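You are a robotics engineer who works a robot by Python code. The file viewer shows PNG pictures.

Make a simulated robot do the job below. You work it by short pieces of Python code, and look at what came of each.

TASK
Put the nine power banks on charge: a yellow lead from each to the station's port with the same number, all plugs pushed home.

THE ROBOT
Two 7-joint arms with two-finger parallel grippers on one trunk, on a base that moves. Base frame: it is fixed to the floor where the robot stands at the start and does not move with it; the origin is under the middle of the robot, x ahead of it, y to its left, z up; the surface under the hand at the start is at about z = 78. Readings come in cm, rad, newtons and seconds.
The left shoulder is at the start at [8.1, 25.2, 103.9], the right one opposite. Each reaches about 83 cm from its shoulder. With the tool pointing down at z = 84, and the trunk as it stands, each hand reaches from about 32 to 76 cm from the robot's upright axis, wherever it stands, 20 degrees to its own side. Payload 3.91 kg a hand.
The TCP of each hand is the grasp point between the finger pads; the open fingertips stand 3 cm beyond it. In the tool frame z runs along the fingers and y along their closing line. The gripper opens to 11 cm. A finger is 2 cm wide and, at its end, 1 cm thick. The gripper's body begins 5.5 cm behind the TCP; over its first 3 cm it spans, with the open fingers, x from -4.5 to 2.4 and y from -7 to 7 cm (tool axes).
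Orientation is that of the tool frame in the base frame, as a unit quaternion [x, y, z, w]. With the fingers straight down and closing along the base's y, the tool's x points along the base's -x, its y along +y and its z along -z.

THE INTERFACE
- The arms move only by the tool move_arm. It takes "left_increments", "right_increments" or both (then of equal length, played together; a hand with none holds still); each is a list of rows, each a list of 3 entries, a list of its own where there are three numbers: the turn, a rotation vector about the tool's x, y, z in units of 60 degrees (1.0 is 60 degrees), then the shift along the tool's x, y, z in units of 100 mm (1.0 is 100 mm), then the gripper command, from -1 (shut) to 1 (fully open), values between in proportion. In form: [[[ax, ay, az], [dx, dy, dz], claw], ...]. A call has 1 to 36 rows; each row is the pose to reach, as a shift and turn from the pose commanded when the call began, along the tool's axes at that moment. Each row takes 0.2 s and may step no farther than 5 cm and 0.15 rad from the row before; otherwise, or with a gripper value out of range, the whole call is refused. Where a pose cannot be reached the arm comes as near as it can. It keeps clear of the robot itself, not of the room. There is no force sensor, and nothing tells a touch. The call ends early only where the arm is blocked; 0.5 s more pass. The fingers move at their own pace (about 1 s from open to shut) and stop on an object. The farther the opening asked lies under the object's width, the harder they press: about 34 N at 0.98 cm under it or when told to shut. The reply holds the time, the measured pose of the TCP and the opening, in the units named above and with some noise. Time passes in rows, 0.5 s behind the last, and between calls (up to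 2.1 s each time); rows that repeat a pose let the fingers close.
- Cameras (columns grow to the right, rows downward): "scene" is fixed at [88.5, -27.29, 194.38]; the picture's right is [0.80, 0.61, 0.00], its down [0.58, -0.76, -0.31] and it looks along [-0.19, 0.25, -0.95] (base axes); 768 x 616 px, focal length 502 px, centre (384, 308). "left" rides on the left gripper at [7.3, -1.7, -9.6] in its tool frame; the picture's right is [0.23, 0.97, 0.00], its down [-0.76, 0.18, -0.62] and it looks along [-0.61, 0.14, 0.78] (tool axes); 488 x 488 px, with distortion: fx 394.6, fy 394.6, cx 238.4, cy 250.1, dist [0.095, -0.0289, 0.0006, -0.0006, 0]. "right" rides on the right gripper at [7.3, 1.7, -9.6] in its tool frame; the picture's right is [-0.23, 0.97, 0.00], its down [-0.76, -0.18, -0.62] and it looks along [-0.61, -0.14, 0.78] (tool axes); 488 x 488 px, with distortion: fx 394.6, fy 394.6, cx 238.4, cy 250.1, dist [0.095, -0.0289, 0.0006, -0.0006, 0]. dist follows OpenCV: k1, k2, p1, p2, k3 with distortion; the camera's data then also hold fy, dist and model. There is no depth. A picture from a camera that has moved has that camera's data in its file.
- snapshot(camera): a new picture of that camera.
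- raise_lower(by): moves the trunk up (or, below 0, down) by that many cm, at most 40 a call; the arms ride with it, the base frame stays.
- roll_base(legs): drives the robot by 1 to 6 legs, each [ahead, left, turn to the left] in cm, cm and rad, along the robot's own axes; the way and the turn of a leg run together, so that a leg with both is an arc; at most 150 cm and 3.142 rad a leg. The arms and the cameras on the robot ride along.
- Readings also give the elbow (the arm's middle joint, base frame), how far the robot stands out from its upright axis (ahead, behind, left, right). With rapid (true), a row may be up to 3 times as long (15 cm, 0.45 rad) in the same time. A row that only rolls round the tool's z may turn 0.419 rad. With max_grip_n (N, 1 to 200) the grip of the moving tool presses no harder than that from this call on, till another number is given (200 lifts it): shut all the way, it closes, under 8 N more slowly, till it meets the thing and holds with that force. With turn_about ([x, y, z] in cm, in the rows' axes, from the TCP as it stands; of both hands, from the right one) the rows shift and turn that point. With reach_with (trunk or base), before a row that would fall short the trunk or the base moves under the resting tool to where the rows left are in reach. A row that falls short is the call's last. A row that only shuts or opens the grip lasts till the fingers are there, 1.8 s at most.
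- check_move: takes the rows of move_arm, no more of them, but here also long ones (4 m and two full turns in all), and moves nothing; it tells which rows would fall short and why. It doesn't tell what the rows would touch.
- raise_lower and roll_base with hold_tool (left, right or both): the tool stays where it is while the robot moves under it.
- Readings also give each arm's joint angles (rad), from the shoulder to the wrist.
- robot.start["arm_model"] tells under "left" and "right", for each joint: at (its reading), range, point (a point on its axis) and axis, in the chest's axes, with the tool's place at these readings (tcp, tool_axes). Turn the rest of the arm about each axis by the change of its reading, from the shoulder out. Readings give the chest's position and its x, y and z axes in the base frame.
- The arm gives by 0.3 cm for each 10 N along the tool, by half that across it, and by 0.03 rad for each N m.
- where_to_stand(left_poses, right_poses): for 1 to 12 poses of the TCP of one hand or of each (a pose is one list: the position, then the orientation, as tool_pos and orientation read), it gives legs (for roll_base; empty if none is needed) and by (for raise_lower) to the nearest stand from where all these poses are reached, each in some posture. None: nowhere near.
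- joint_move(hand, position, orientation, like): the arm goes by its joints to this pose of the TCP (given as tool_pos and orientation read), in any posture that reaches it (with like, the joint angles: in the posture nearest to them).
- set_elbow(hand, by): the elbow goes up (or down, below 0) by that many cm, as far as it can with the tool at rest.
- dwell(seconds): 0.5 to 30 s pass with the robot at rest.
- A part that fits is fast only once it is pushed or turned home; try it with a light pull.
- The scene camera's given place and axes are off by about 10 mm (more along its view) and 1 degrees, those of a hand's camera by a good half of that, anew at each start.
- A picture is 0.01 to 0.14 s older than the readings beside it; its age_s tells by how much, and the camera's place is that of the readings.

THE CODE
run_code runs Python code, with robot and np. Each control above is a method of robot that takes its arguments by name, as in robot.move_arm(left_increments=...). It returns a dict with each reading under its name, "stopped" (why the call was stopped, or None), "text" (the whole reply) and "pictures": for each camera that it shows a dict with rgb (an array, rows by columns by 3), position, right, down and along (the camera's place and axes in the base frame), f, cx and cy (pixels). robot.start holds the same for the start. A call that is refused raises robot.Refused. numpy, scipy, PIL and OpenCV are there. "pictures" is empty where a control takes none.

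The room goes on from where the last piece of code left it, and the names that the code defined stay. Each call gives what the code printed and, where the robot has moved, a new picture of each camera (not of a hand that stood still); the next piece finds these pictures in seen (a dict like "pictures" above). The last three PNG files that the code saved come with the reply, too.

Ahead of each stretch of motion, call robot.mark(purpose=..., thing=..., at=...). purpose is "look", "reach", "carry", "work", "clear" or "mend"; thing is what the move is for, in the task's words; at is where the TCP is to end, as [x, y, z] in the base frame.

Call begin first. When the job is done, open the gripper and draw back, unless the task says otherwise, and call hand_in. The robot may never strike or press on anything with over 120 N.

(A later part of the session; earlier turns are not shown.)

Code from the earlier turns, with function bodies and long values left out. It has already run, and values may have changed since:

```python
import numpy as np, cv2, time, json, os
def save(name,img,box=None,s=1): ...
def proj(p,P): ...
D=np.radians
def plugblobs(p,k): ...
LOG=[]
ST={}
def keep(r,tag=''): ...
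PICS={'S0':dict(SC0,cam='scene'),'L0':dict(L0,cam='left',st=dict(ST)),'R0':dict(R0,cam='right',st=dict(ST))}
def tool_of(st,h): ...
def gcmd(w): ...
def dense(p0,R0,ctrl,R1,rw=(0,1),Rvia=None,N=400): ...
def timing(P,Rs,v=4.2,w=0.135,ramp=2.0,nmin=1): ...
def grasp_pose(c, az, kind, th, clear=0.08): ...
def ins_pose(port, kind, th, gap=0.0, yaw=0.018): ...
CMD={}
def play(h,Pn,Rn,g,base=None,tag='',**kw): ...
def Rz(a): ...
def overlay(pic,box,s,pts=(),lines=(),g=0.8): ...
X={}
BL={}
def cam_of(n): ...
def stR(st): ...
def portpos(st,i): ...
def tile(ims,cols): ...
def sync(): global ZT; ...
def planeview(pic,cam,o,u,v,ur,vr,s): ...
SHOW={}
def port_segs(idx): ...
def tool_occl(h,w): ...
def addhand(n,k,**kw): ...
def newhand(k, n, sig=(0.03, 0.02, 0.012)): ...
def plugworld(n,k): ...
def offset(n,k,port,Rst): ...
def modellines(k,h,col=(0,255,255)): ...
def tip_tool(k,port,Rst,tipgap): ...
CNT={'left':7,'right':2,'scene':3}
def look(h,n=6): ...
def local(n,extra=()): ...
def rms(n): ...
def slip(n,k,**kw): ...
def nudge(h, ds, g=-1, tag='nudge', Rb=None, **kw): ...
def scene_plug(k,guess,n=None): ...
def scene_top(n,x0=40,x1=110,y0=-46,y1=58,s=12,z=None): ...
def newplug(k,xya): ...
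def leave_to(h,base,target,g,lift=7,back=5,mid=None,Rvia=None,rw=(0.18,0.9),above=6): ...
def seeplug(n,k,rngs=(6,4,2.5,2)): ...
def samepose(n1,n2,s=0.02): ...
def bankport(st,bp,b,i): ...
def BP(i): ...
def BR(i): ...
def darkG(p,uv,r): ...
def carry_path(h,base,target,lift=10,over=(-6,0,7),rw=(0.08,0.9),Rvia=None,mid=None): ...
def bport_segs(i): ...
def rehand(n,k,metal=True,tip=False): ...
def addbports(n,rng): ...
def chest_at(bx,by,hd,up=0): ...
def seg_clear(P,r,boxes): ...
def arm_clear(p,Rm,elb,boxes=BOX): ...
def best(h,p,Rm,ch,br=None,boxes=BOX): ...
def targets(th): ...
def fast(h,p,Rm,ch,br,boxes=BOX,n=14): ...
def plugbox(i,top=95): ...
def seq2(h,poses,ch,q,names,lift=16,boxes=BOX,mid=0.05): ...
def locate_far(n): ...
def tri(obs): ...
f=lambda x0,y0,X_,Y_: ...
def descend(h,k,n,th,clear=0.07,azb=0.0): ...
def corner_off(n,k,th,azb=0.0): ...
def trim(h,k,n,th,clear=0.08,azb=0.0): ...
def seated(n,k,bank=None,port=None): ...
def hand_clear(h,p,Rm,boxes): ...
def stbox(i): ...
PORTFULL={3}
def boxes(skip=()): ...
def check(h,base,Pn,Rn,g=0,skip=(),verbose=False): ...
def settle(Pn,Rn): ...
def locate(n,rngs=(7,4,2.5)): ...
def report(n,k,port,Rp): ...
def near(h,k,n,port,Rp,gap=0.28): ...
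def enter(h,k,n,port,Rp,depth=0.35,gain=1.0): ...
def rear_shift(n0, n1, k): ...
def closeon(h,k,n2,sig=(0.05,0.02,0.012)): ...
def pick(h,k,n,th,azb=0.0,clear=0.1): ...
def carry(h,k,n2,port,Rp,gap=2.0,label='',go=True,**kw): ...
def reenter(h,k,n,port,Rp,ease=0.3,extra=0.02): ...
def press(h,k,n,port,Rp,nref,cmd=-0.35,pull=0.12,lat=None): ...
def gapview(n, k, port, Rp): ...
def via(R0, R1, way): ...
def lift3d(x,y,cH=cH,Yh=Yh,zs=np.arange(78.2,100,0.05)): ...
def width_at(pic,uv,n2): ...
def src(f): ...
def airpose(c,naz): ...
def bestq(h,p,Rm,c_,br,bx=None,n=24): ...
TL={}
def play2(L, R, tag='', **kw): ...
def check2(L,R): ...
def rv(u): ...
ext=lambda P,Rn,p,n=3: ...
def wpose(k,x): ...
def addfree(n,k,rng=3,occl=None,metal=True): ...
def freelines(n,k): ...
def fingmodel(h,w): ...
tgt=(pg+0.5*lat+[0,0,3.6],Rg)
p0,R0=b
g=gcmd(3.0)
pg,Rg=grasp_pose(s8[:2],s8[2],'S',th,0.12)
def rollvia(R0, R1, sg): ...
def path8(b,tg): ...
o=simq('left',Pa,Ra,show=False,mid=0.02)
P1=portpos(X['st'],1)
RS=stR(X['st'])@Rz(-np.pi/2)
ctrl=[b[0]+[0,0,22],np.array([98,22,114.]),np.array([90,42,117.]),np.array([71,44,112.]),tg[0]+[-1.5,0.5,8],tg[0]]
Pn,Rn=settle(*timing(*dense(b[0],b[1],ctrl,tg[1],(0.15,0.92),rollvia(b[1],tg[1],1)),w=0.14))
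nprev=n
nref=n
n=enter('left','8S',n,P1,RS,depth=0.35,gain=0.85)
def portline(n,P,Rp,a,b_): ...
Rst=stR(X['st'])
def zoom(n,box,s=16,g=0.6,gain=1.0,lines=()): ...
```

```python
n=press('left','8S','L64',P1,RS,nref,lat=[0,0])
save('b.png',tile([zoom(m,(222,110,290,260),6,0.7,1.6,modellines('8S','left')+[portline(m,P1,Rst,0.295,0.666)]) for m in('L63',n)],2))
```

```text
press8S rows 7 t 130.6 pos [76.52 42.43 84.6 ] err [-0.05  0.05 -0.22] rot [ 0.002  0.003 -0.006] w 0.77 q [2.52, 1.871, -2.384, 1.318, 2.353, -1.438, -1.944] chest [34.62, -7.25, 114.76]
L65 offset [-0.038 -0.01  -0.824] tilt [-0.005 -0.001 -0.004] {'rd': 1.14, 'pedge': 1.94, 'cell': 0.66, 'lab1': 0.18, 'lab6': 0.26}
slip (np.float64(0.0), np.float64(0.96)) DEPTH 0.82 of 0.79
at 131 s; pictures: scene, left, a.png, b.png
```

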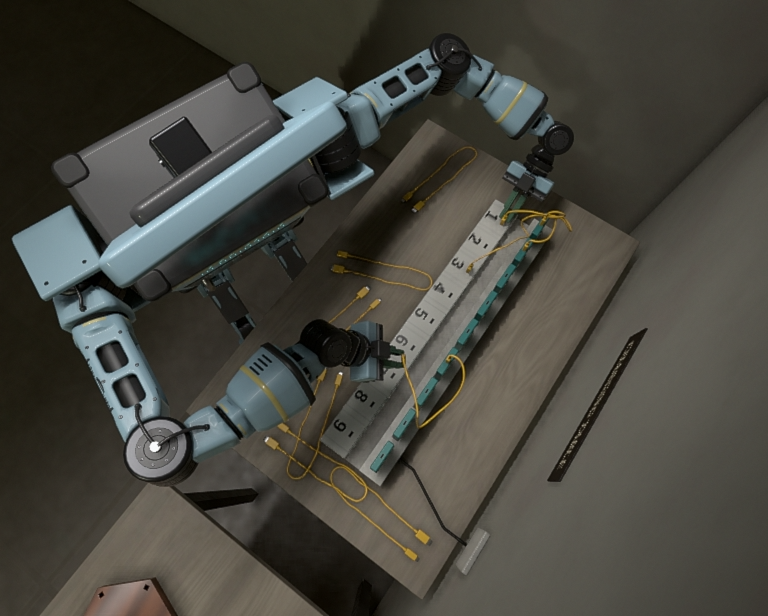

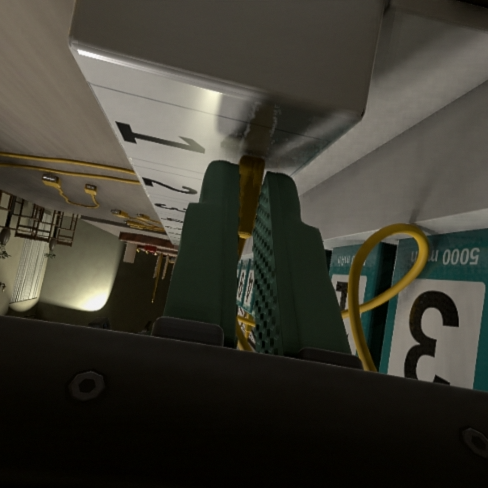

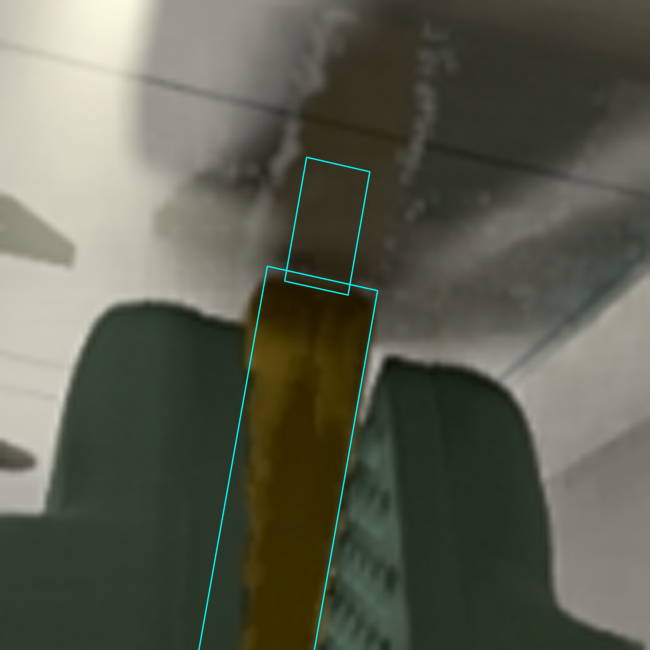

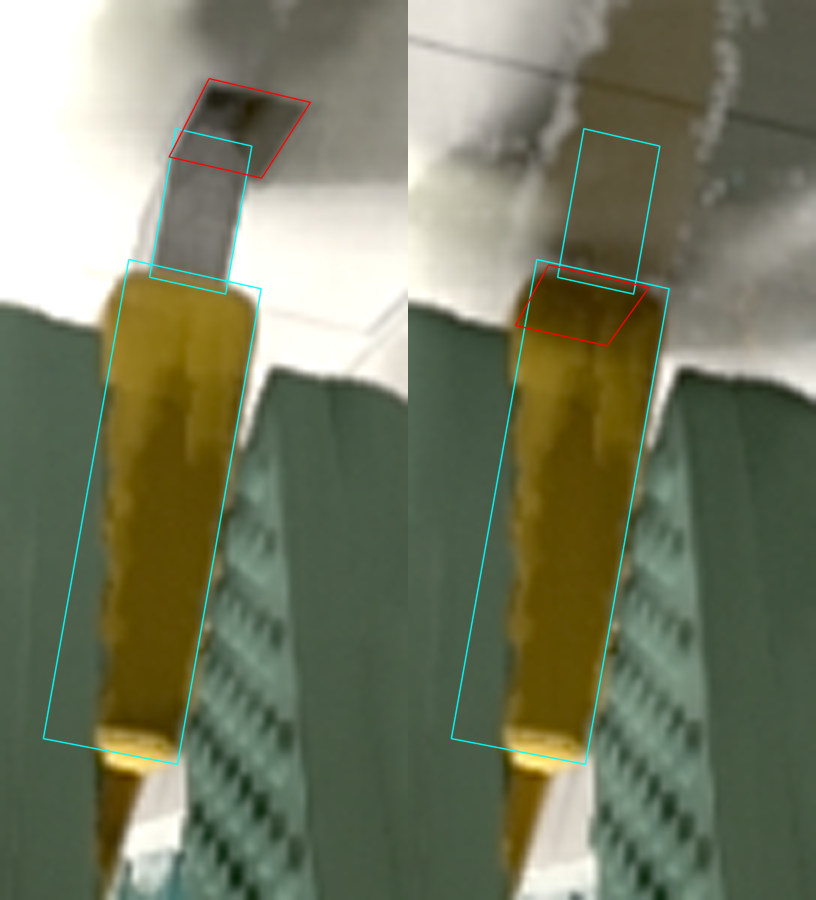

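```python
PORTFULL.add(1)
for key in [q for q in BL if q[0]=='pedge' and q[1] in('L62','L63','L64','L65')]: del BL[key]
T={}
for k in['4A','4C','5A','5C','6A','6C','7A','7C']: T[k]=grasp_pose(X['p'+k][:2],X['p'+k][2],k[1],D(50 if k[0] in'45' else 40 if k[0]=='6' else 35))
for i in(4,6,7,8,9): T['P%d'%i]=ins_pose(portpos(X['st'],i),'A',D(50),0.3,0.02)
for i in(5,7,8,9): T['B%d'%i]=ins_pose(BP(i),'C',D(50),0.3,0.02)
for b in[(20,3,0,10),(24,3,0,10),(27,3,0,10),(27,0,0,10),(29,2,0,10)]:
    c_=chest_at(*b); print(b)
    f_=lambda h,p,Rm,br:(lambda r:'-' if r is None else '%.0f/%d'%(r[0],r[3]))(bestq(h,p,Rm,c_,br,n=16))
    print('  R+',' '.join(k+':'+f_('right',*v,1) for k,v in T.items()))
    print('  R-',' '.join(k+':'+f_('right',*v,-1) for k,v in T.items()))
    print('  L-',' '.join(k+':'+f_('left',*v,-1) for k,v in TL.items()))
```

```text
(20, 3, 0, 10)
  R+ 4A:7/13 4C:9/12 5A:7/9 5C:6/9 6A:2/3 6C:3/4 7A:- 7C:- P4:4/5 P6:7/6 P7:6/6 P8:5/6 P9:5/7 B5:7/8 B7:10/9 B8:9/9 B9:10/9
  R- 4A:6/11 4C:5/9 5A:7/8 5C:6/8 6A:5/4 6C:3/4 7A:- 7C:- P4:4/9 P6:10/11 P7:9/10 P8:8/9 P9:8/9 B5:7/12 B7:12/14 B8:12/14 B9:12/14
  L- 1A:9/9 1C:9/10 3A:7/8 3C:8/8 P2:8/9 P5:10/11 B3:11/14 B4:12/14
(24, 3, 0, 10)
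  R+ 4A:5/11 4C:7/8 5A:7/8 5C:6/9 6A:4/4 6C:3/4 7A:2/0 7C:4/11 P4:4/5 P6:6/6 P7:5/5 P8:4/5 P9:4/6 B5:7/9 B7:9/8 B8:8/9 B9:9/9
  R- 4A:5/10 4C:6/6 5A:7/8 5C:6/8 6A:6/4 6C:3/4 7A:2/0 7C:2/1 P4:4/9 P6:9/10 P7:7/9 P8:6/8 P9:6/8 B5:7/13 B7:10/14 B8:9/14 B9:9/14
  L- 1A:9/9 1C:7/8 3A:7/8 3C:8/8 P2:5/8 P5:9/10 B3:9/13 B4:10/14
(27, 3, 0, 10)
  R+ 4A:4/9 4C:6/8 5A:7/8 5C:6/8 6A:5/3 6C:3/4 7A:2/0 7C:4/10 P4:4/5 P6:6/7 P7:4/5 P8:3/5 P9:3/6 B5:7/9 B7:8/8 B8:8/8 B9:8/8
  R- 4A:4/9 4C:6/6 5A:7/8 5C:6/8 6A:5/3 6C:3/4 7A:2/0 7C:4/7 P4:4/9 P6:8/11 P7:6/9 P8:4/8 P9:4/8 B5:8/13 B7:9/14 B8:8/14 B9:8/13
  L- 1A:8/10 1C:6/8 3A:7/8 3C:8/8 P2:4/8 P5:7/10 B3:7/13 B4:8/14
(27, 0, 0, 10)
  R+ 4A:5/7 4C:6/7 5A:7/8 5C:6/9 6A:5/4 6C:3/4 7A:2/0 7C:4/10 P4:3/4 P6:6/7 P7:5/6 P8:4/5 P9:3/5 B5:6/9 B7:8/8 B8:8/8 B9:8/8
  R- 4A:5/7 4C:6/6 5A:7/8 5C:6/8 6A:5/4 6C:3/4 7A:2/0 7C:4/8 P4:3/7 P6:8/11 P7:6/10 P8:5/9 P9:4/7 B5:6/12 B7:9/13 B8:8/13 B9:8/13
  L- 1A:8/7 1C:7/3 3A:7/8 3C:7/8 P2:4/9 P5:6/10 B3:7/13 B4:8/13
(29, 2, 0, 10)
  R+ 4A:4/9 4C:5/6 5A:7/8 5C:6/8 6A:5/3 6C:3/4 7A:2/0 7C:4/10 P4:4/5 P6:6/7 P7:4/6 P8:3/4 P9:2/5 B5:7/9 B7:8/8 B8:7/8 B9:6/8
  R- 4A:4/9 4C:5/6 5A:7/8 5C:6/8 6A:5/3 6C:3/4 7A:2/0 7C:4/8 P4:4/9 P6:7/10 P7:5/9 P8:4/8 P9:3/8 B5:7/13 B7:8/13 B8:7/13 B9:6/12
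  L- 1A:7/9 1C:6/3 3A:7/8 3C:6/8 P2:3/9 P5:6/9 B3:6/11 B4:7/13
at 131 s; pictures: none, as the robot has not moved
```

```python
print(X['p1A'],X['p1C']); o=scene_plug('1A',X['p1A'],'S20'); print(o[0])
sync(); pg,Rg=grasp_pose(X['p1A'][:2],X['p1A'][2],'A',D(50),0); tgt=(pg+[0,0,6],Rg)
b=CMD['left']; p0,R0=b
ctrl=[p0-7*R0[:,2],p0+[-8,8,9],tgt[0]+[4,3,9],tgt[0]]
Pn,Rn=timing(*dense(p0,R0,ctrl,Rg,(0.15,0.95),rollvia(R0,Rg,-1)),w=0.145)
Pn=np.vstack([p0,Pn]); Rn=np.concatenate([R0[None],Rn]); g=gcmd(3.0)
print(Pn.round(1)); ok=check('left',b,Pn,Rn,g,skip=[('P',1)])
print([round(hand_clear('left',p,Rm,boxes()),1) for p,Rm in zip(Pn,Rn)])
```

```text
[55.993 32.616 -1.711] [51.816 33.128 -1.707]
Traceback (most recent call last):
  File "code117", line 1, in <module>
    print(X['p1A'],X['p1C']); o=scene_plug('1A',X['p1A'],'S20'); print(o[0])
                                                                       ~^^^
TypeError: 'NoneType' object is not subscriptable
at 131 s; pictures: none, as the robot has not moved
```

```python
ns='S%d'%(CNT['scene']-1); print(ns)
bl=plugblobs(PICS[ns],17); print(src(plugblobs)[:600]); 
try:
    for v in bl: print(v)
except Exception as e: print(e)
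save('a.png',scene_top(ns))
sync(); pg,Rg=grasp_pose(X['p1A'][:2],X['p1A'][2],'A',D(50),0); tgt=(pg+[0,0,6],Rg)
b=CMD['left']; p0,R0=b
ctrl=[p0-7*R0[:,2],p0+[-8,8,9],tgt[0]+[4,3,9],tgt[0]]
Pn,Rn=timing(*dense(p0,R0,ctrl,Rg,(0.15,0.95),rollvia(R0,Rg,-1)),w=0.145)
Pn=np.vstack([p0,Pn]); Rn=np.concatenate([R0[None],Rn]); g=gcmd(3.0)
print(Pn.round(1)[::2]); ok=check('left',b,Pn,Rn,g,skip=[('P',1)])
print([round(hand_clear('left',p,Rm,boxes()),1) for p,Rm in zip(Pn,Rn)])
```

```text
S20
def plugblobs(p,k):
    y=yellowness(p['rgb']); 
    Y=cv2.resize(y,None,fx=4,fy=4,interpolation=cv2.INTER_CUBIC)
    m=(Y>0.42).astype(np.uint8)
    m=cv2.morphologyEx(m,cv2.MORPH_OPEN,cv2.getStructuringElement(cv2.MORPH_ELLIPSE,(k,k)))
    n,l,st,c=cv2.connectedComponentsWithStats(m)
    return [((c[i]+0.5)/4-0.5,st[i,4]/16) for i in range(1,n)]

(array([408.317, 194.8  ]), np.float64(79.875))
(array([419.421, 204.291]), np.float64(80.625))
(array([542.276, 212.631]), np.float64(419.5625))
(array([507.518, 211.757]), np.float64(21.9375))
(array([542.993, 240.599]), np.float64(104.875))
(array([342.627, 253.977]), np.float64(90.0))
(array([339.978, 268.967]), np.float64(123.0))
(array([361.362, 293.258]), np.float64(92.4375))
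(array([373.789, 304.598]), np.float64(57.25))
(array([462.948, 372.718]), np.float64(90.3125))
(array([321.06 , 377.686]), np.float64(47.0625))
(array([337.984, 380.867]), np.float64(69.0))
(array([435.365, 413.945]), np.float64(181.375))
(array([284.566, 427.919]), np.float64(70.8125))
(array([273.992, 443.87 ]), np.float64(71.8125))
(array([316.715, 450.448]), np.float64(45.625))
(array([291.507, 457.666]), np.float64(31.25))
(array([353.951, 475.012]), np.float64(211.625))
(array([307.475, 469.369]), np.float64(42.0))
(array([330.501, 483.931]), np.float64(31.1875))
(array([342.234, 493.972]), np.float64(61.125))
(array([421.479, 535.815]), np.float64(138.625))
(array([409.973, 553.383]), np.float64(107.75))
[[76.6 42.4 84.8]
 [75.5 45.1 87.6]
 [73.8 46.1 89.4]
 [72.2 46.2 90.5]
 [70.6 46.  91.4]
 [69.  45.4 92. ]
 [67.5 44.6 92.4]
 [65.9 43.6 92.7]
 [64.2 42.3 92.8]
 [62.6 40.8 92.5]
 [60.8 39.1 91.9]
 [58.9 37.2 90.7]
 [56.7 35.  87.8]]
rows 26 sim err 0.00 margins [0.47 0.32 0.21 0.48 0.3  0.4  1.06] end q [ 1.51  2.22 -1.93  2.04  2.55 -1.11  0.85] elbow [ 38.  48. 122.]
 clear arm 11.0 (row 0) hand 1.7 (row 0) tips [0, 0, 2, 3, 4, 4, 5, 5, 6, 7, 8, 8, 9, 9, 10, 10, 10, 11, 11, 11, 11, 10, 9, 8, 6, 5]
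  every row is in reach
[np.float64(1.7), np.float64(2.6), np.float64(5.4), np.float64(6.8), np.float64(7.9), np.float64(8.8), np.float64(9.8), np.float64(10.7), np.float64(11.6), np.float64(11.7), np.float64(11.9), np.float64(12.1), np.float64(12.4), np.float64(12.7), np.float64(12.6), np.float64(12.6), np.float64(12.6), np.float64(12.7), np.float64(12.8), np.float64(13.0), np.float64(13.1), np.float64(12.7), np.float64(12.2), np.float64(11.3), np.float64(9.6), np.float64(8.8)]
at 131 s; pictures: scene, a.png
```

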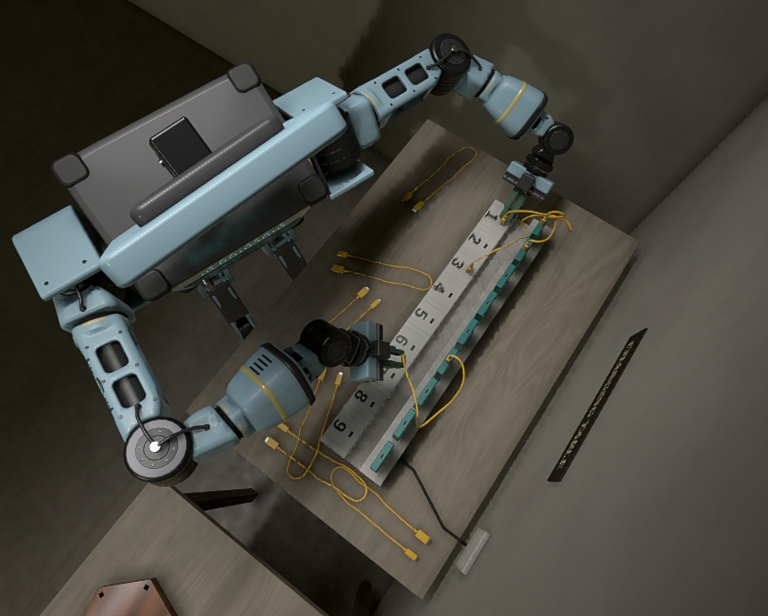

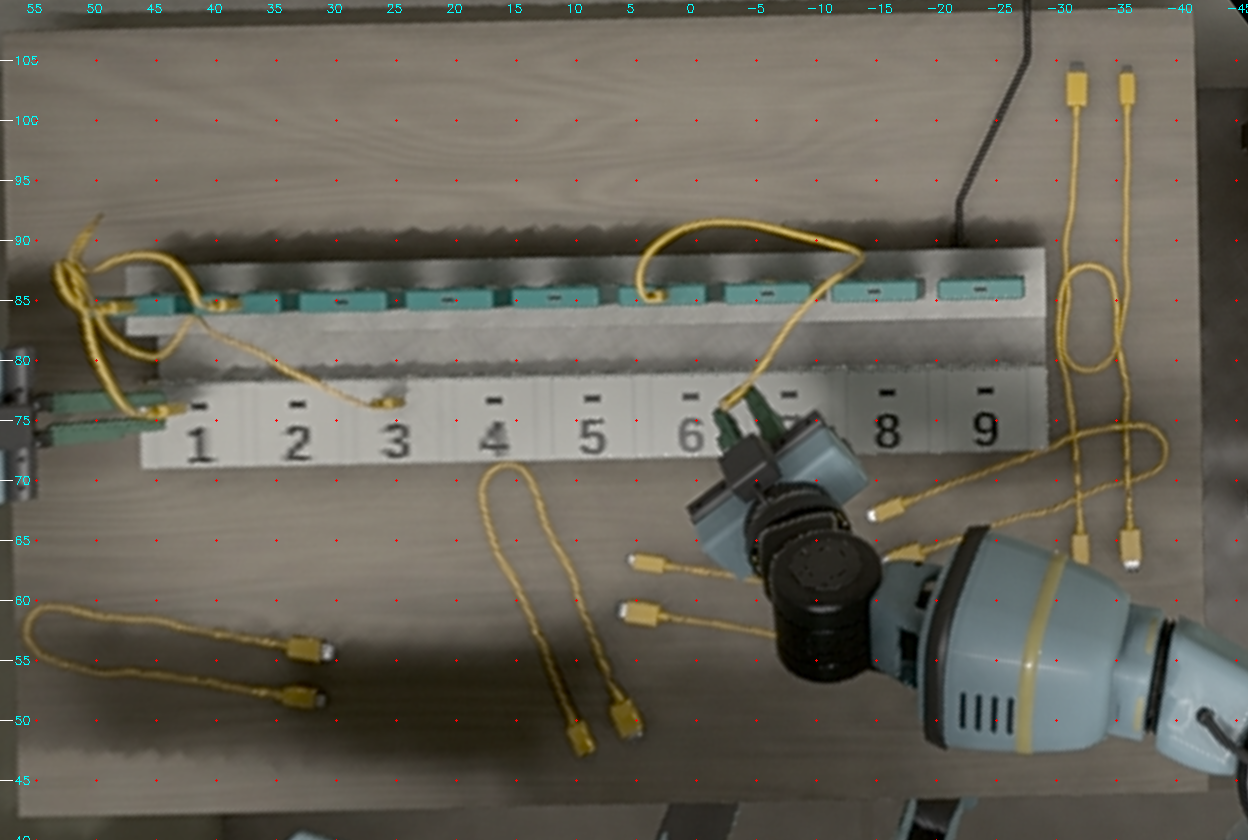

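```python
p0,R0=CMD['left']; pe=p0-7*R0[:,2]+[-1.5,0,0]
robot.mark(purpose='clear',thing="large plug of power bank 1's lead",at=[float(v) for v in pe])
Pn,Rn=timing(*dense(p0,R0,[p0-4*R0[:,2],pe],R0),v=3.5); Pn=np.vstack([p0,Pn]); Rn=np.concatenate([R0[None],Rn])
play('left',Pn,Rn,gcmd(3.0),base=(p0,R0),tag='clear8')
bx,by,hd=ST['robot x, y, heading']; v=Rz(-hd/2)@np.array([26-bx,3-by,0])/np.sinc(hd/2/np.pi); print(v,-hd)
tgR=tip_tool('9A',portpos(X['st'],4),stR(X['st']),-0.8)
robot.mark(purpose='carry',thing="large plug of power bank 4's lead to port 4",at=[float(x) for x in tgR[0]])
r=keep(robot.roll_base(legs=[[float(v[0]),float(v[1]),float(-hd)]],hold_tool='both'),'roll'); print(r['text'])
```

```text
clear8 rows 6 t 132.4 pos [74.89 47.61 89.42] err [-0.05  0.01 -0.07] rot [ 0.003  0.003 -0.003] w 2.98 q [2.501, 1.913, -2.176, 1.203, 2.272, -1.667, -1.937] chest [34.54, -7.38, 114.98]
[-5.885  8.165  0.   ] 0.32
time_s: 135.6
left_tool_pos: [75.45, 46.89, 89.44]
left_orientation: [0.641, 0.648, -0.288, 0.292]
left_width: 2.98
left_joint angles: [2.33, 1.134, -2.449, 1.241, 2.831, -1.253, -1.99]
left_elbow: [48.46, 57.35, 116.37]
right_tool_pos: [76.13, -7.82, 93.7]
right_orientation: [-0.29, 0.896, 0.125, 0.314]
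right_width: 1.58
right_joint angles: [2.094, 0.792, -1.829, 2.142, -2.187, 0.862, -2.175]
right_elbow: [56.97, -44.0, 114.68]
trunk travel left (down, up): [-40.3, 11.1]
robot x, y, heading: [25.8, 2.54, -0.006]
stands out: [55.0, 29.0, 65.8, 53.9]
chest position: [30.31, 2.95, 114.88]
chest axes: [[0.8949, -0.0063, -0.4462], [0.0072, 1.0, 0.0004], [0.4462, -0.0035, 0.8949]]
at 136 s; pictures: scene, right, left
```

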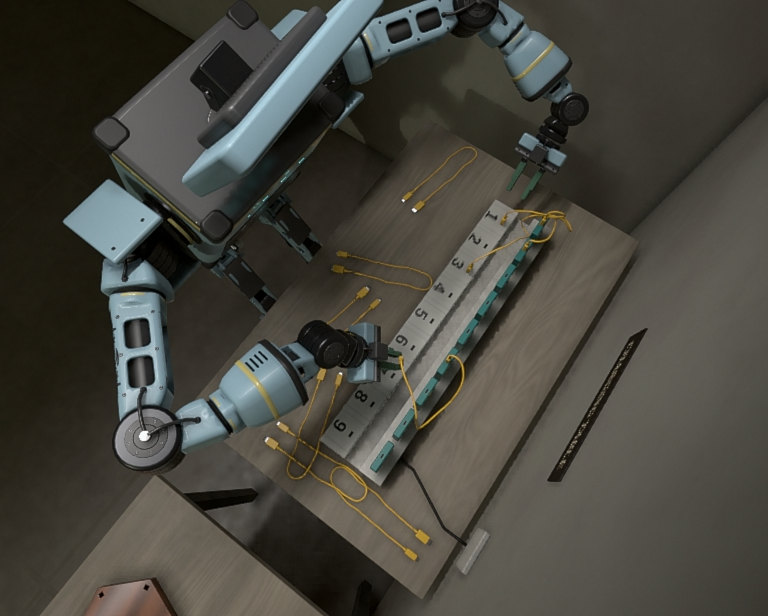

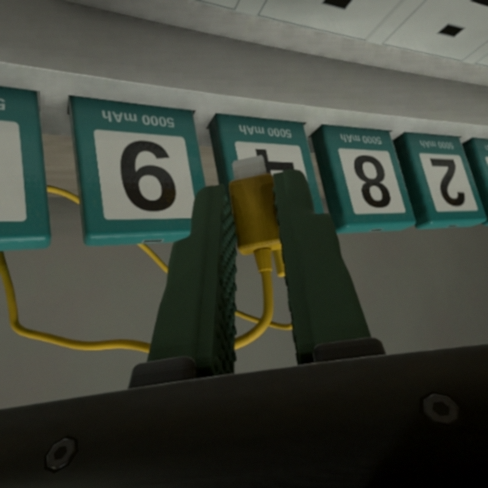

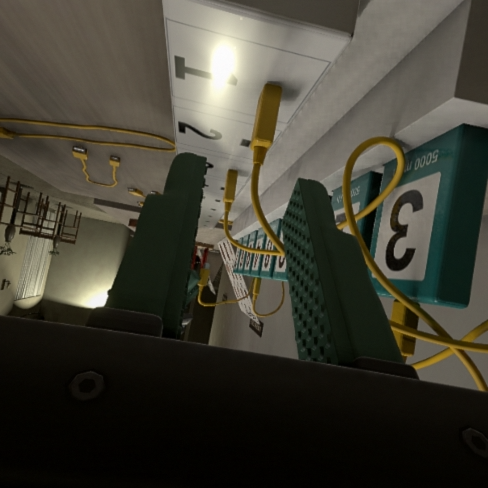

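```python
Rst=stR(X['st']); P4=portpos(X['st'],4)
bL=tool_of(ST,'left'); bR=tool_of(ST,'right')
pg,Rg=grasp_pose(X['p1A'][:2],X['p1A'][2],'A',D(50),0); tl=(pg+[0,0,3],Rg)
PL_,RL_=timing(*dense(bL[0],bL[1],[bL[0]+[-6,-1,4],tl[0]+[3,2,10],tl[0]],Rg,(0,0.9),rollvia(bL[1],Rg,-1)),w=0.148,ramp=1.5)
tg=tip_tool('9A',P4,Rst,2.0)
PR_,RR_=timing(*dense(bR[0],bR[1],[bR[0]+[-8,4,4],tg[0]+[-8,-2,10],tg[0]+[0,0,4],tg[0]],tg[1],(0,0.8)),nmin=16)
pad=lambda P,Rn,n:(np.vstack([P]+[P[-1:]]*(n-len(P))),np.concatenate([Rn]+[Rn[-1:]]*(n-len(P))))
N=len(PL_); PR_,RR_=pad(PR_,RR_,N); print(N)
g=gcmd(3.0); a=check('left',bL,PL_,RL_,g); b_=check('right',bR,PR_,RR_,-1); c_=check2((bL,PL_,RL_,g),(bR,PR_,RR_,-1))
if a and b_ and c_:
    robot.mark(purpose='carry',thing="large plug of power bank 4's lead to port 4",at=[float(x) for x in tgR[0]])
    play2((bL,PL_,RL_,g),(bR,PR_,RR_,-1),tag='carry9A')
    n=look('right'); print(n,locate(n)); print('slip',slip(n,'9A',metal=False)); report(n,'9A',P4,Rst)
    save('a.png',overlay(PICS[n],(100,40,400,340),3.5,[(v,(255,0,0)) for q,v in SHOW.items() if q[1]==n and q[0]!='hand'],modellines('9A','right')))
```

```text
23
rows 23 sim err 0.00 margins [0.59 0.96 0.17 0.44 0.08 0.75 1.1 ] end q [ 1.92  1.57 -2.06  2.07  2.31 -0.91  1.4 ] elbow [ 35.  61. 112.]
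 clear arm 11.3 (row 17) hand 5.8 (row 22) tips [3, 4, 4, 5, 6, 6, 7, 8, 8, 9, 9, 9, 10, 10, 10, 10, 9, 9, 8, 7, 6, 4, 2]
  every row is in reach
rows 23 sim err 0.00 margins [0.88 0.24 0.71 0.24 0.52 0.46 0.85] end q [ 1.96 -0.16 -1.85  1.55 -2.33  1.44 -1.29] elbow [ 64. -14. 111.]
 clear arm 16.6 (row 15) hand 8.6 (row 15) tips [6, 7, 9, 9, 10, 10, 10, 10, 9, 9, 8, 7, 5, 4, 2, 1, 1, 1, 1, 1, 1, 1, 1]
  every row is in reach
every row is in reach
carry9A left rows 23 t 140.5 pos [56.17 34.61 83.81] err [-0.11 -0.07 -0.08] rot [ 0.002 -0.001  0.   ] w 2.98 q [2.025, 1.573, -2.159, 2.079, 2.297, -0.909, 1.408] elbow [34.81, 61.55, 112.09] chest [30.3, 2.98, 114.71]
carry9A right rows 23 t 140.5 pos [74.7  15.82 87.66] err [ 0.13  0.03 -0.01] rot [ 0.     0.002 -0.001] w 1.58 q [1.918, -0.15, -1.806, 1.55, -2.374, 1.473, -1.332] elbow [64.11, -14.65, 109.17] chest [30.3, 2.98, 114.71]
R7 ([63, 87, 53, 5, 31, 33], [10, 4, 0])
slip [ 0.012 -0.    -0.012 -0.001  0.002  0.005]
R7 offset [0.208 0.005 1.932] tilt [-0.    -0.001  0.005] {'rd': 1.09, 'pedge': 0.46, 'cell': 0.43, 'lab3': 0.14, 'lab4': 0.17, 'lab5': 0.15, 'lab6': 0.22, 'bpe3': 0.19, 'bpe4': 0.55}
at 141 s; pictures: scene, right, left, a.png
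```

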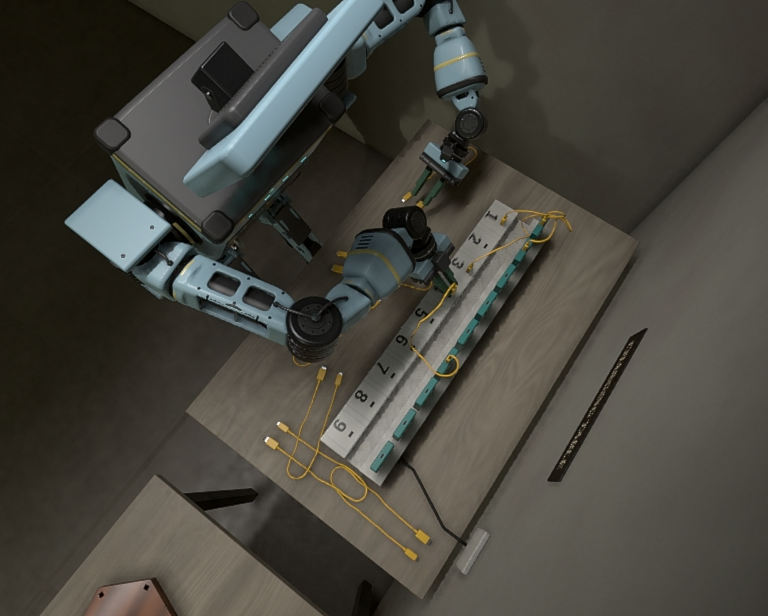

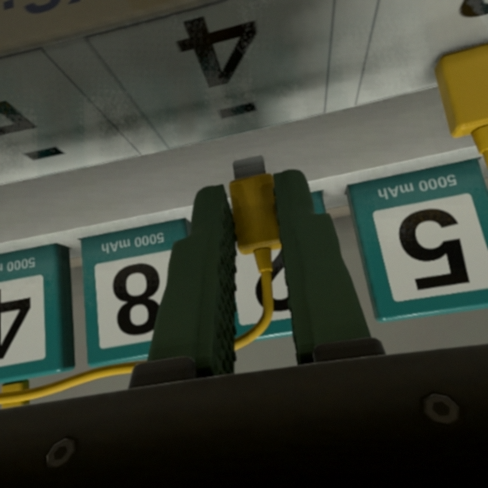

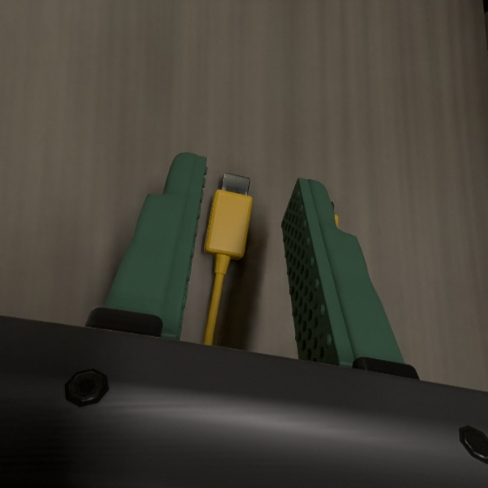

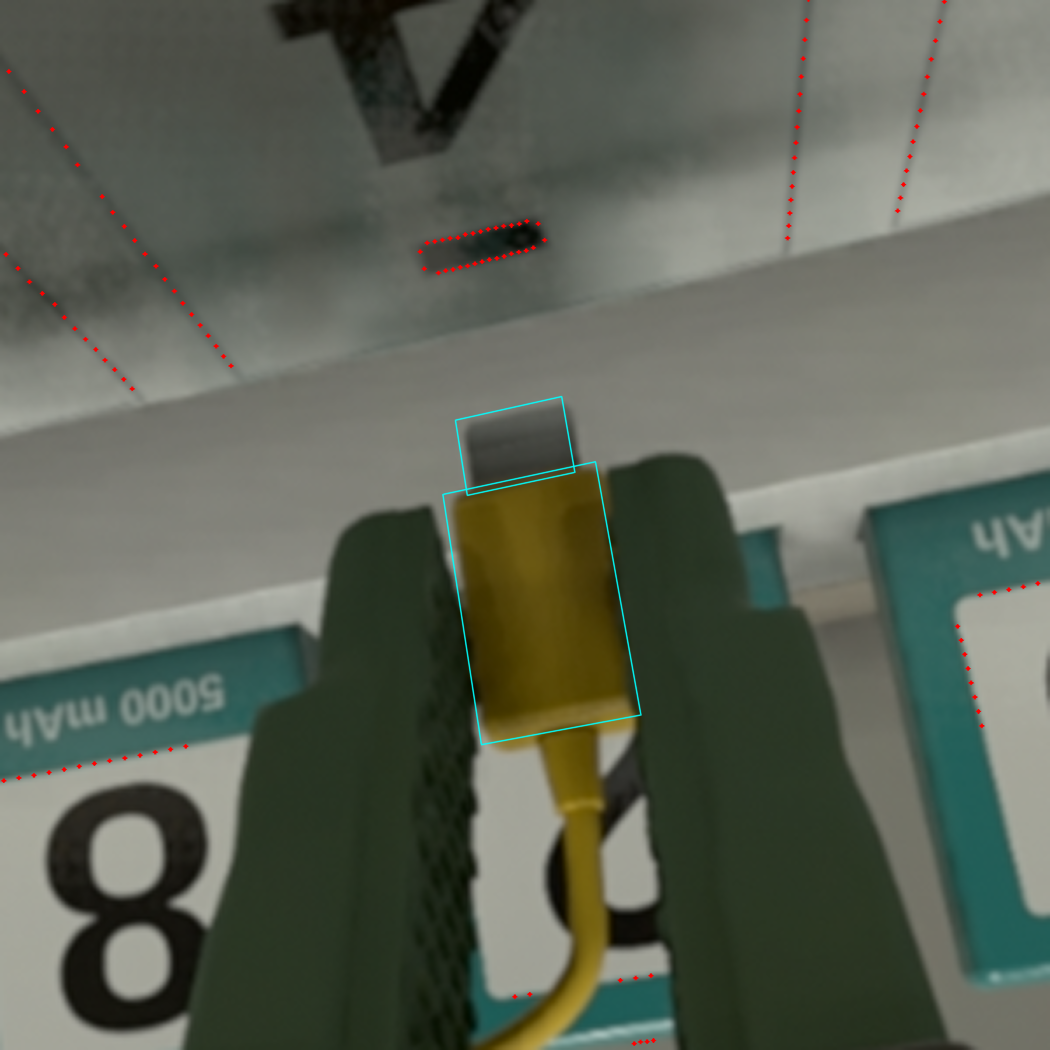

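```python
n=look('right'); locate(n); rehand(n,'9A',metal=True,tip=False); print(X['h9A'],rms(n)); report(n,'9A',P4,Rst); nprev=n
robot.mark(purpose='work',thing="large plug of power bank 4's lead into port 4",at=[float(v) for v in tgR[0]])
n=near('right','9A',n,P4,Rst)
save('a.png',tile([overlay(PICS[nprev],(210,125,295,225),8,[(SHOW['hand',nprev],(255,0,0))],modellines('9A','right'),g=0.6),overlay(PICS[n],(210,125,295,225),8,[(v,(255,0,0)) for q,v in SHOW.items() if q[1]==n and q[0]!='hand'],modellines('9A','right')+[portline(n,P4,Rst,0.295,0.666)],g=0.6)],2))
```

```text
[ 0.017 -0.048 -0.023 -0.001  0.003 -0.005] {'rd': 1.09, 'pedge': 0.46, 'cell': 0.43, 'lab3': 0.14, 'lab4': 0.15, 'lab5': 0.15, 'lab6': 0.22, 'bpe3': 0.24, 'bpe4': 0.55, 'hand': 0.31}
R8 offset [0.23  0.062 1.917] tilt [ 0.003 -0.003  0.003] {'rd': 1.09, 'pedge': 0.46, 'cell': 0.43, 'lab3': 0.14, 'lab4': 0.15, 'lab5': 0.15, 'lab6': 0.22, 'bpe3': 0.24, 'bpe4': 0.55, 'hand': 0.31}
near9A rows 5 t 141.6 pos [74.46 15.83 85.83] err [-0.11  0.09 -0.15] rot [ 0.002 -0.005 -0.01 ] w 1.58 q [1.89, -0.157, -1.833, 1.534, -2.398, 1.463, -1.307] chest [30.3, 2.97, 114.71]
R9 offset [-0.04  -0.026  0.285] tilt [ 0.002 -0.004 -0.006] {'rd': 1.31, 'pedge': 0.73, 'cell': 0.45, 'lab3': 0.13, 'lab4': 0.23, 'lab5': 0.21, 'lab6': 0.27}
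at 142 s; pictures: scene, right, a.png
```

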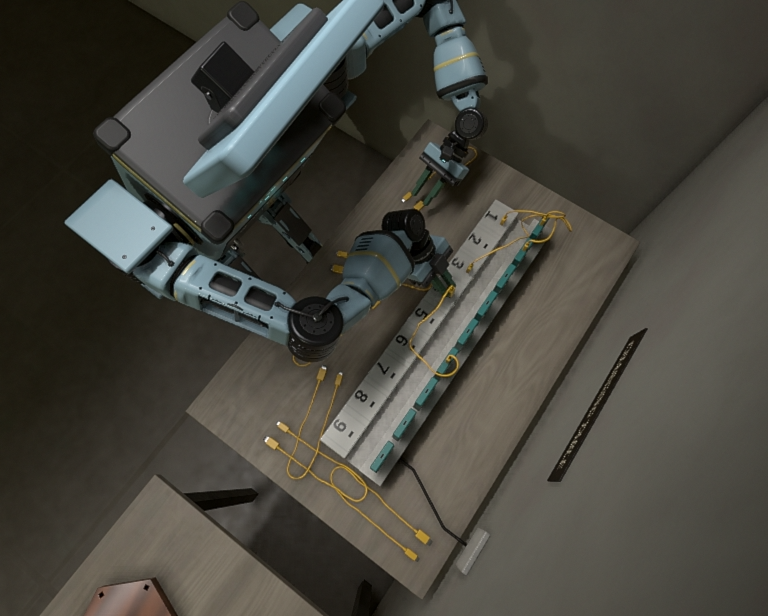

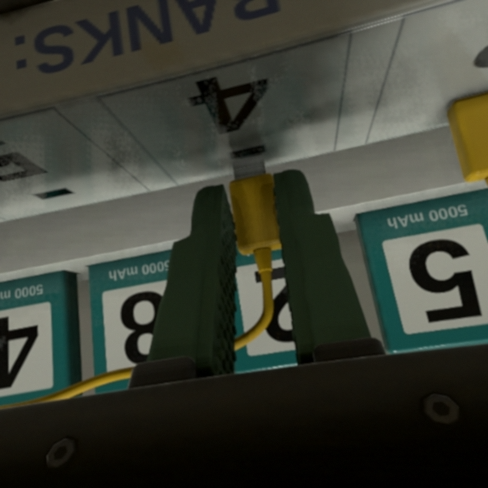

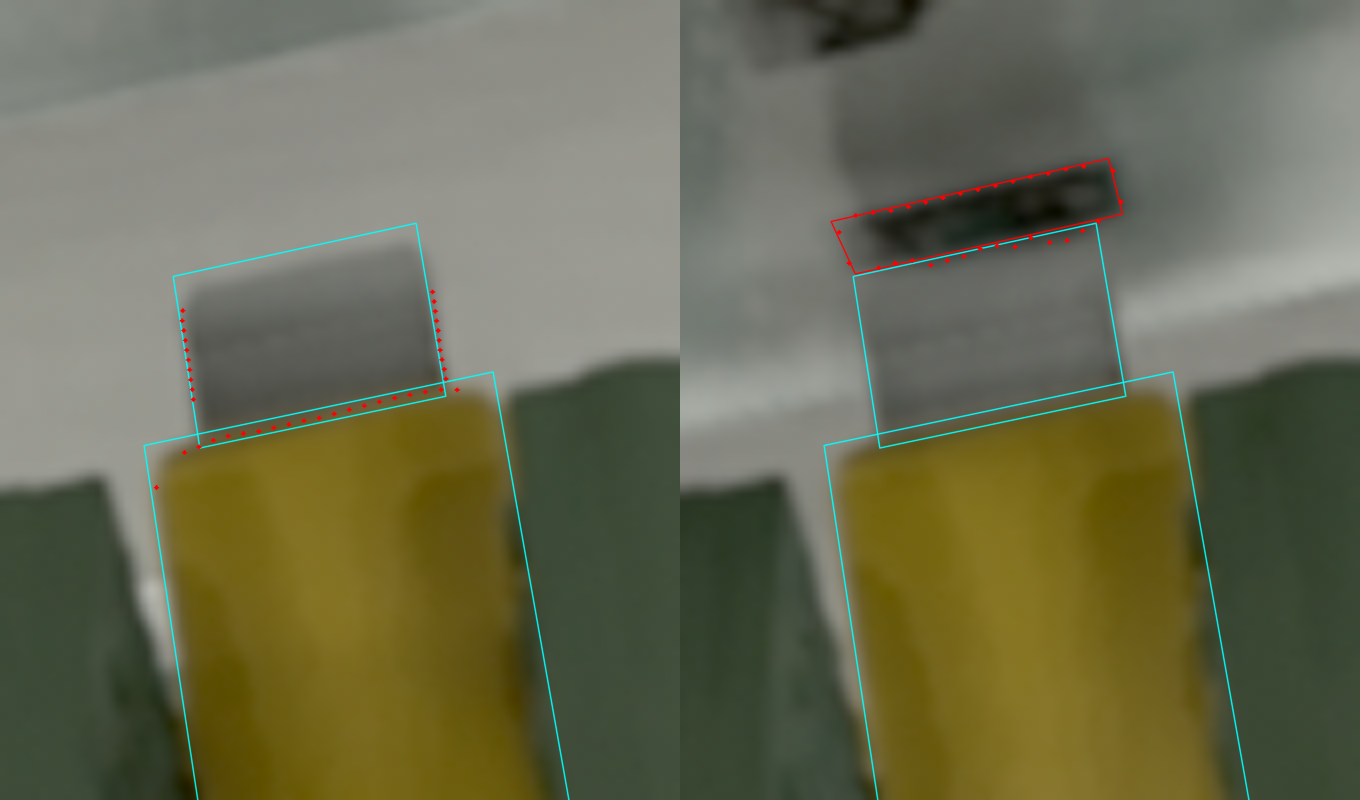

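```python
nref=n
n=enter('right','9A',n,P4,Rst,depth=0.35,gain=0.8)
ims=[]
for m in PICS:
    if m[0]=='S' or 'c'+m not in X: continue
    c=cam_of(m)
    if c['position'][0]<68 and c['position'][2]<112 and c['along'][0]>0.3:
        im=planeview(PICS[m],c,np.array([71.75,8,79.8]),Rst@np.array([0,-1.,0]),np.array([0,0,-1.]),(-36,36),(-2.2,2.2),20); ims.append(im); print(m,end=' ')
save('b.png',tile(ims[:16],1))
```

```text
enter9A rows 5 t 142.8 pos [74.38 15.77 85.54] err [-0.22  0.    0.2 ] rot [-0.002 -0.007 -0.006] w 1.58 q [1.885, -0.161, -1.841, 1.529, -2.405, 1.459, -1.306] chest [30.27, 2.97, 114.72]
R10 offset [-0.107 -0.024 -0.168] tilt [-0.    -0.007 -0.005] {'rd': 0.84, 'pedge': 0.6, 'cell': 0.43, 'lab3': 0.14, 'lab4': 0.2, 'lab5': 0.22, 'lab6': 0.24}
slip [ 0.019 -0.014  0.007 -0.001 -0.001  0.005]
L6 L7 L8 L9 L10 L11 L12 R4 R5 R6 R7 R8 R9 R10
at 143 s; pictures: scene, right, a.png, b.png
```

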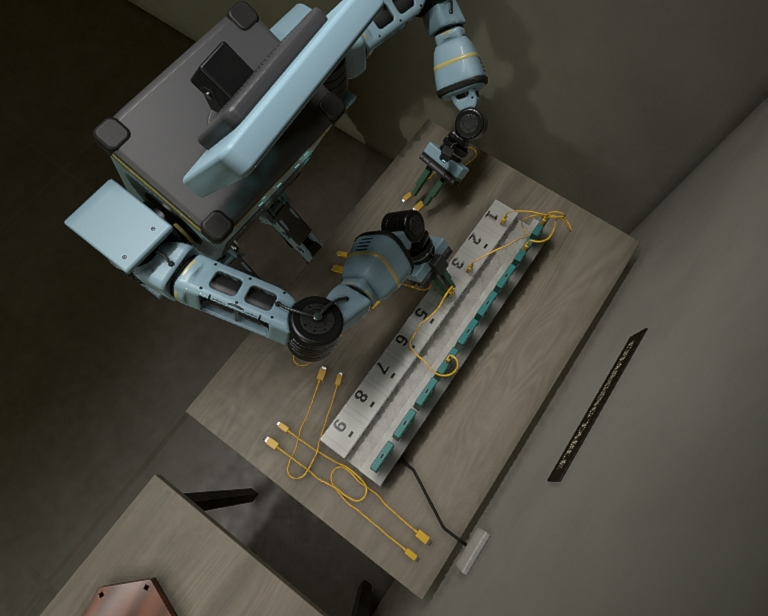

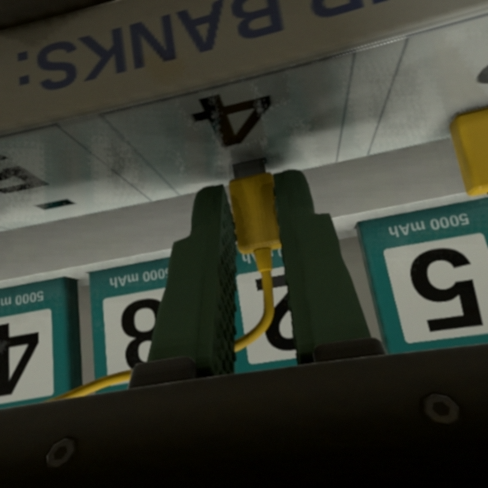

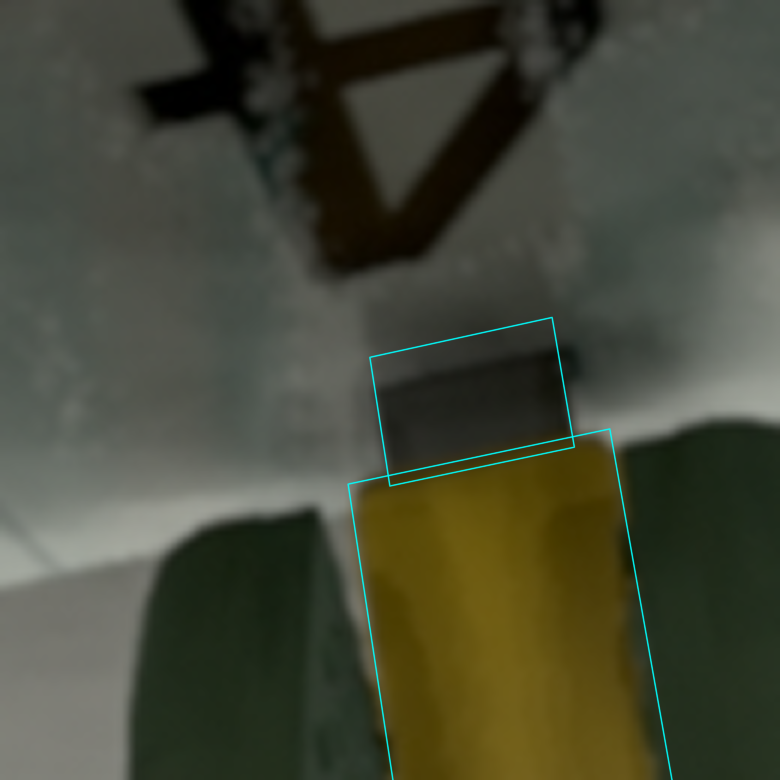

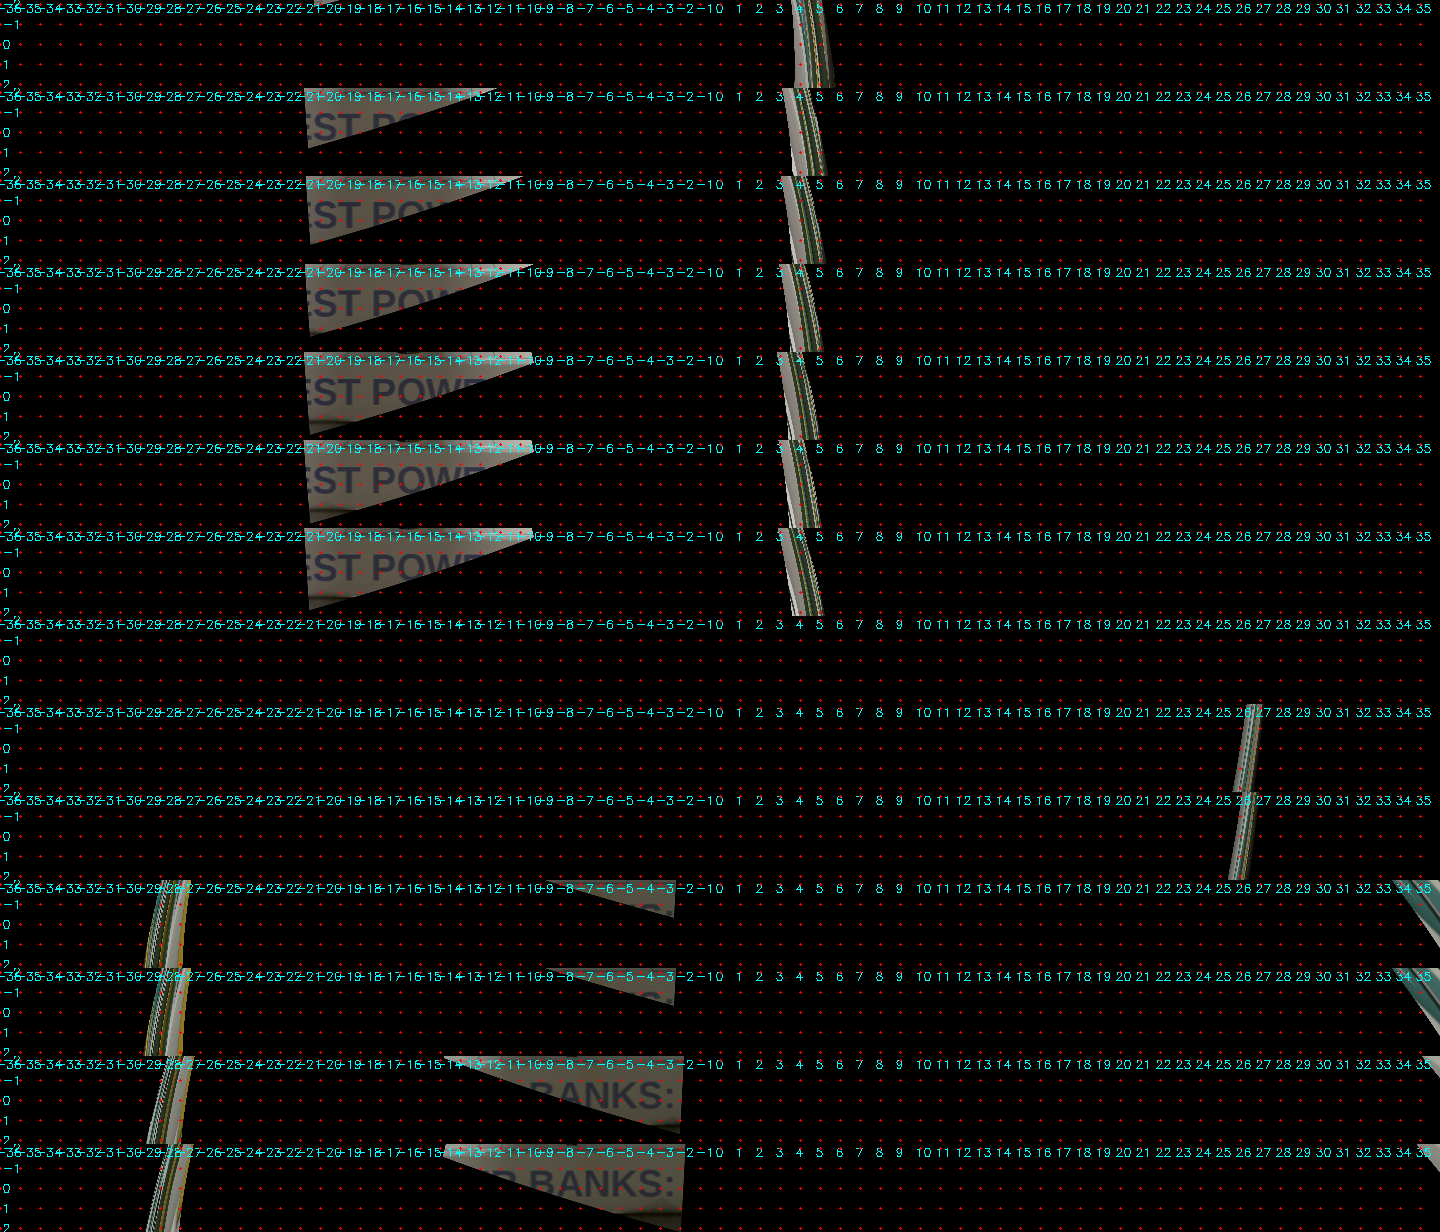

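```python
n=press('right','9A',n,P4,Rst,nref,lat=[0.06,0.0])
save('b.png',tile([gapview(n,'9A',P4,Rst),gapview('L12','2A',portpos(X['st'],3),Rst)],2))
```

```text
press9A rows 7 t 144.3 pos [74.52 15.89 84.82] err [-0.14  0.12 -0.2 ] rot [-0.001  0.006 -0.004] w 1.58 q [1.878, -0.161, -1.847, 1.52, -2.402, 1.447, -1.307] chest [30.35, 3.01, 114.69]
R11 offset [-0.091  0.027 -0.799] tilt [ 0.001  0.004 -0.003] {'rd': 0.98, 'pedge': 0.71, 'cell': 0.34, 'lab3': 0.14, 'lab4': 0.35, 'lab5': 0.31, 'lab6': 0.34}
slip (np.float64(0.01), np.float64(0.89)) DEPTH 0.81 of 0.79
at 144 s; pictures: scene, right, a.png, b.png
```

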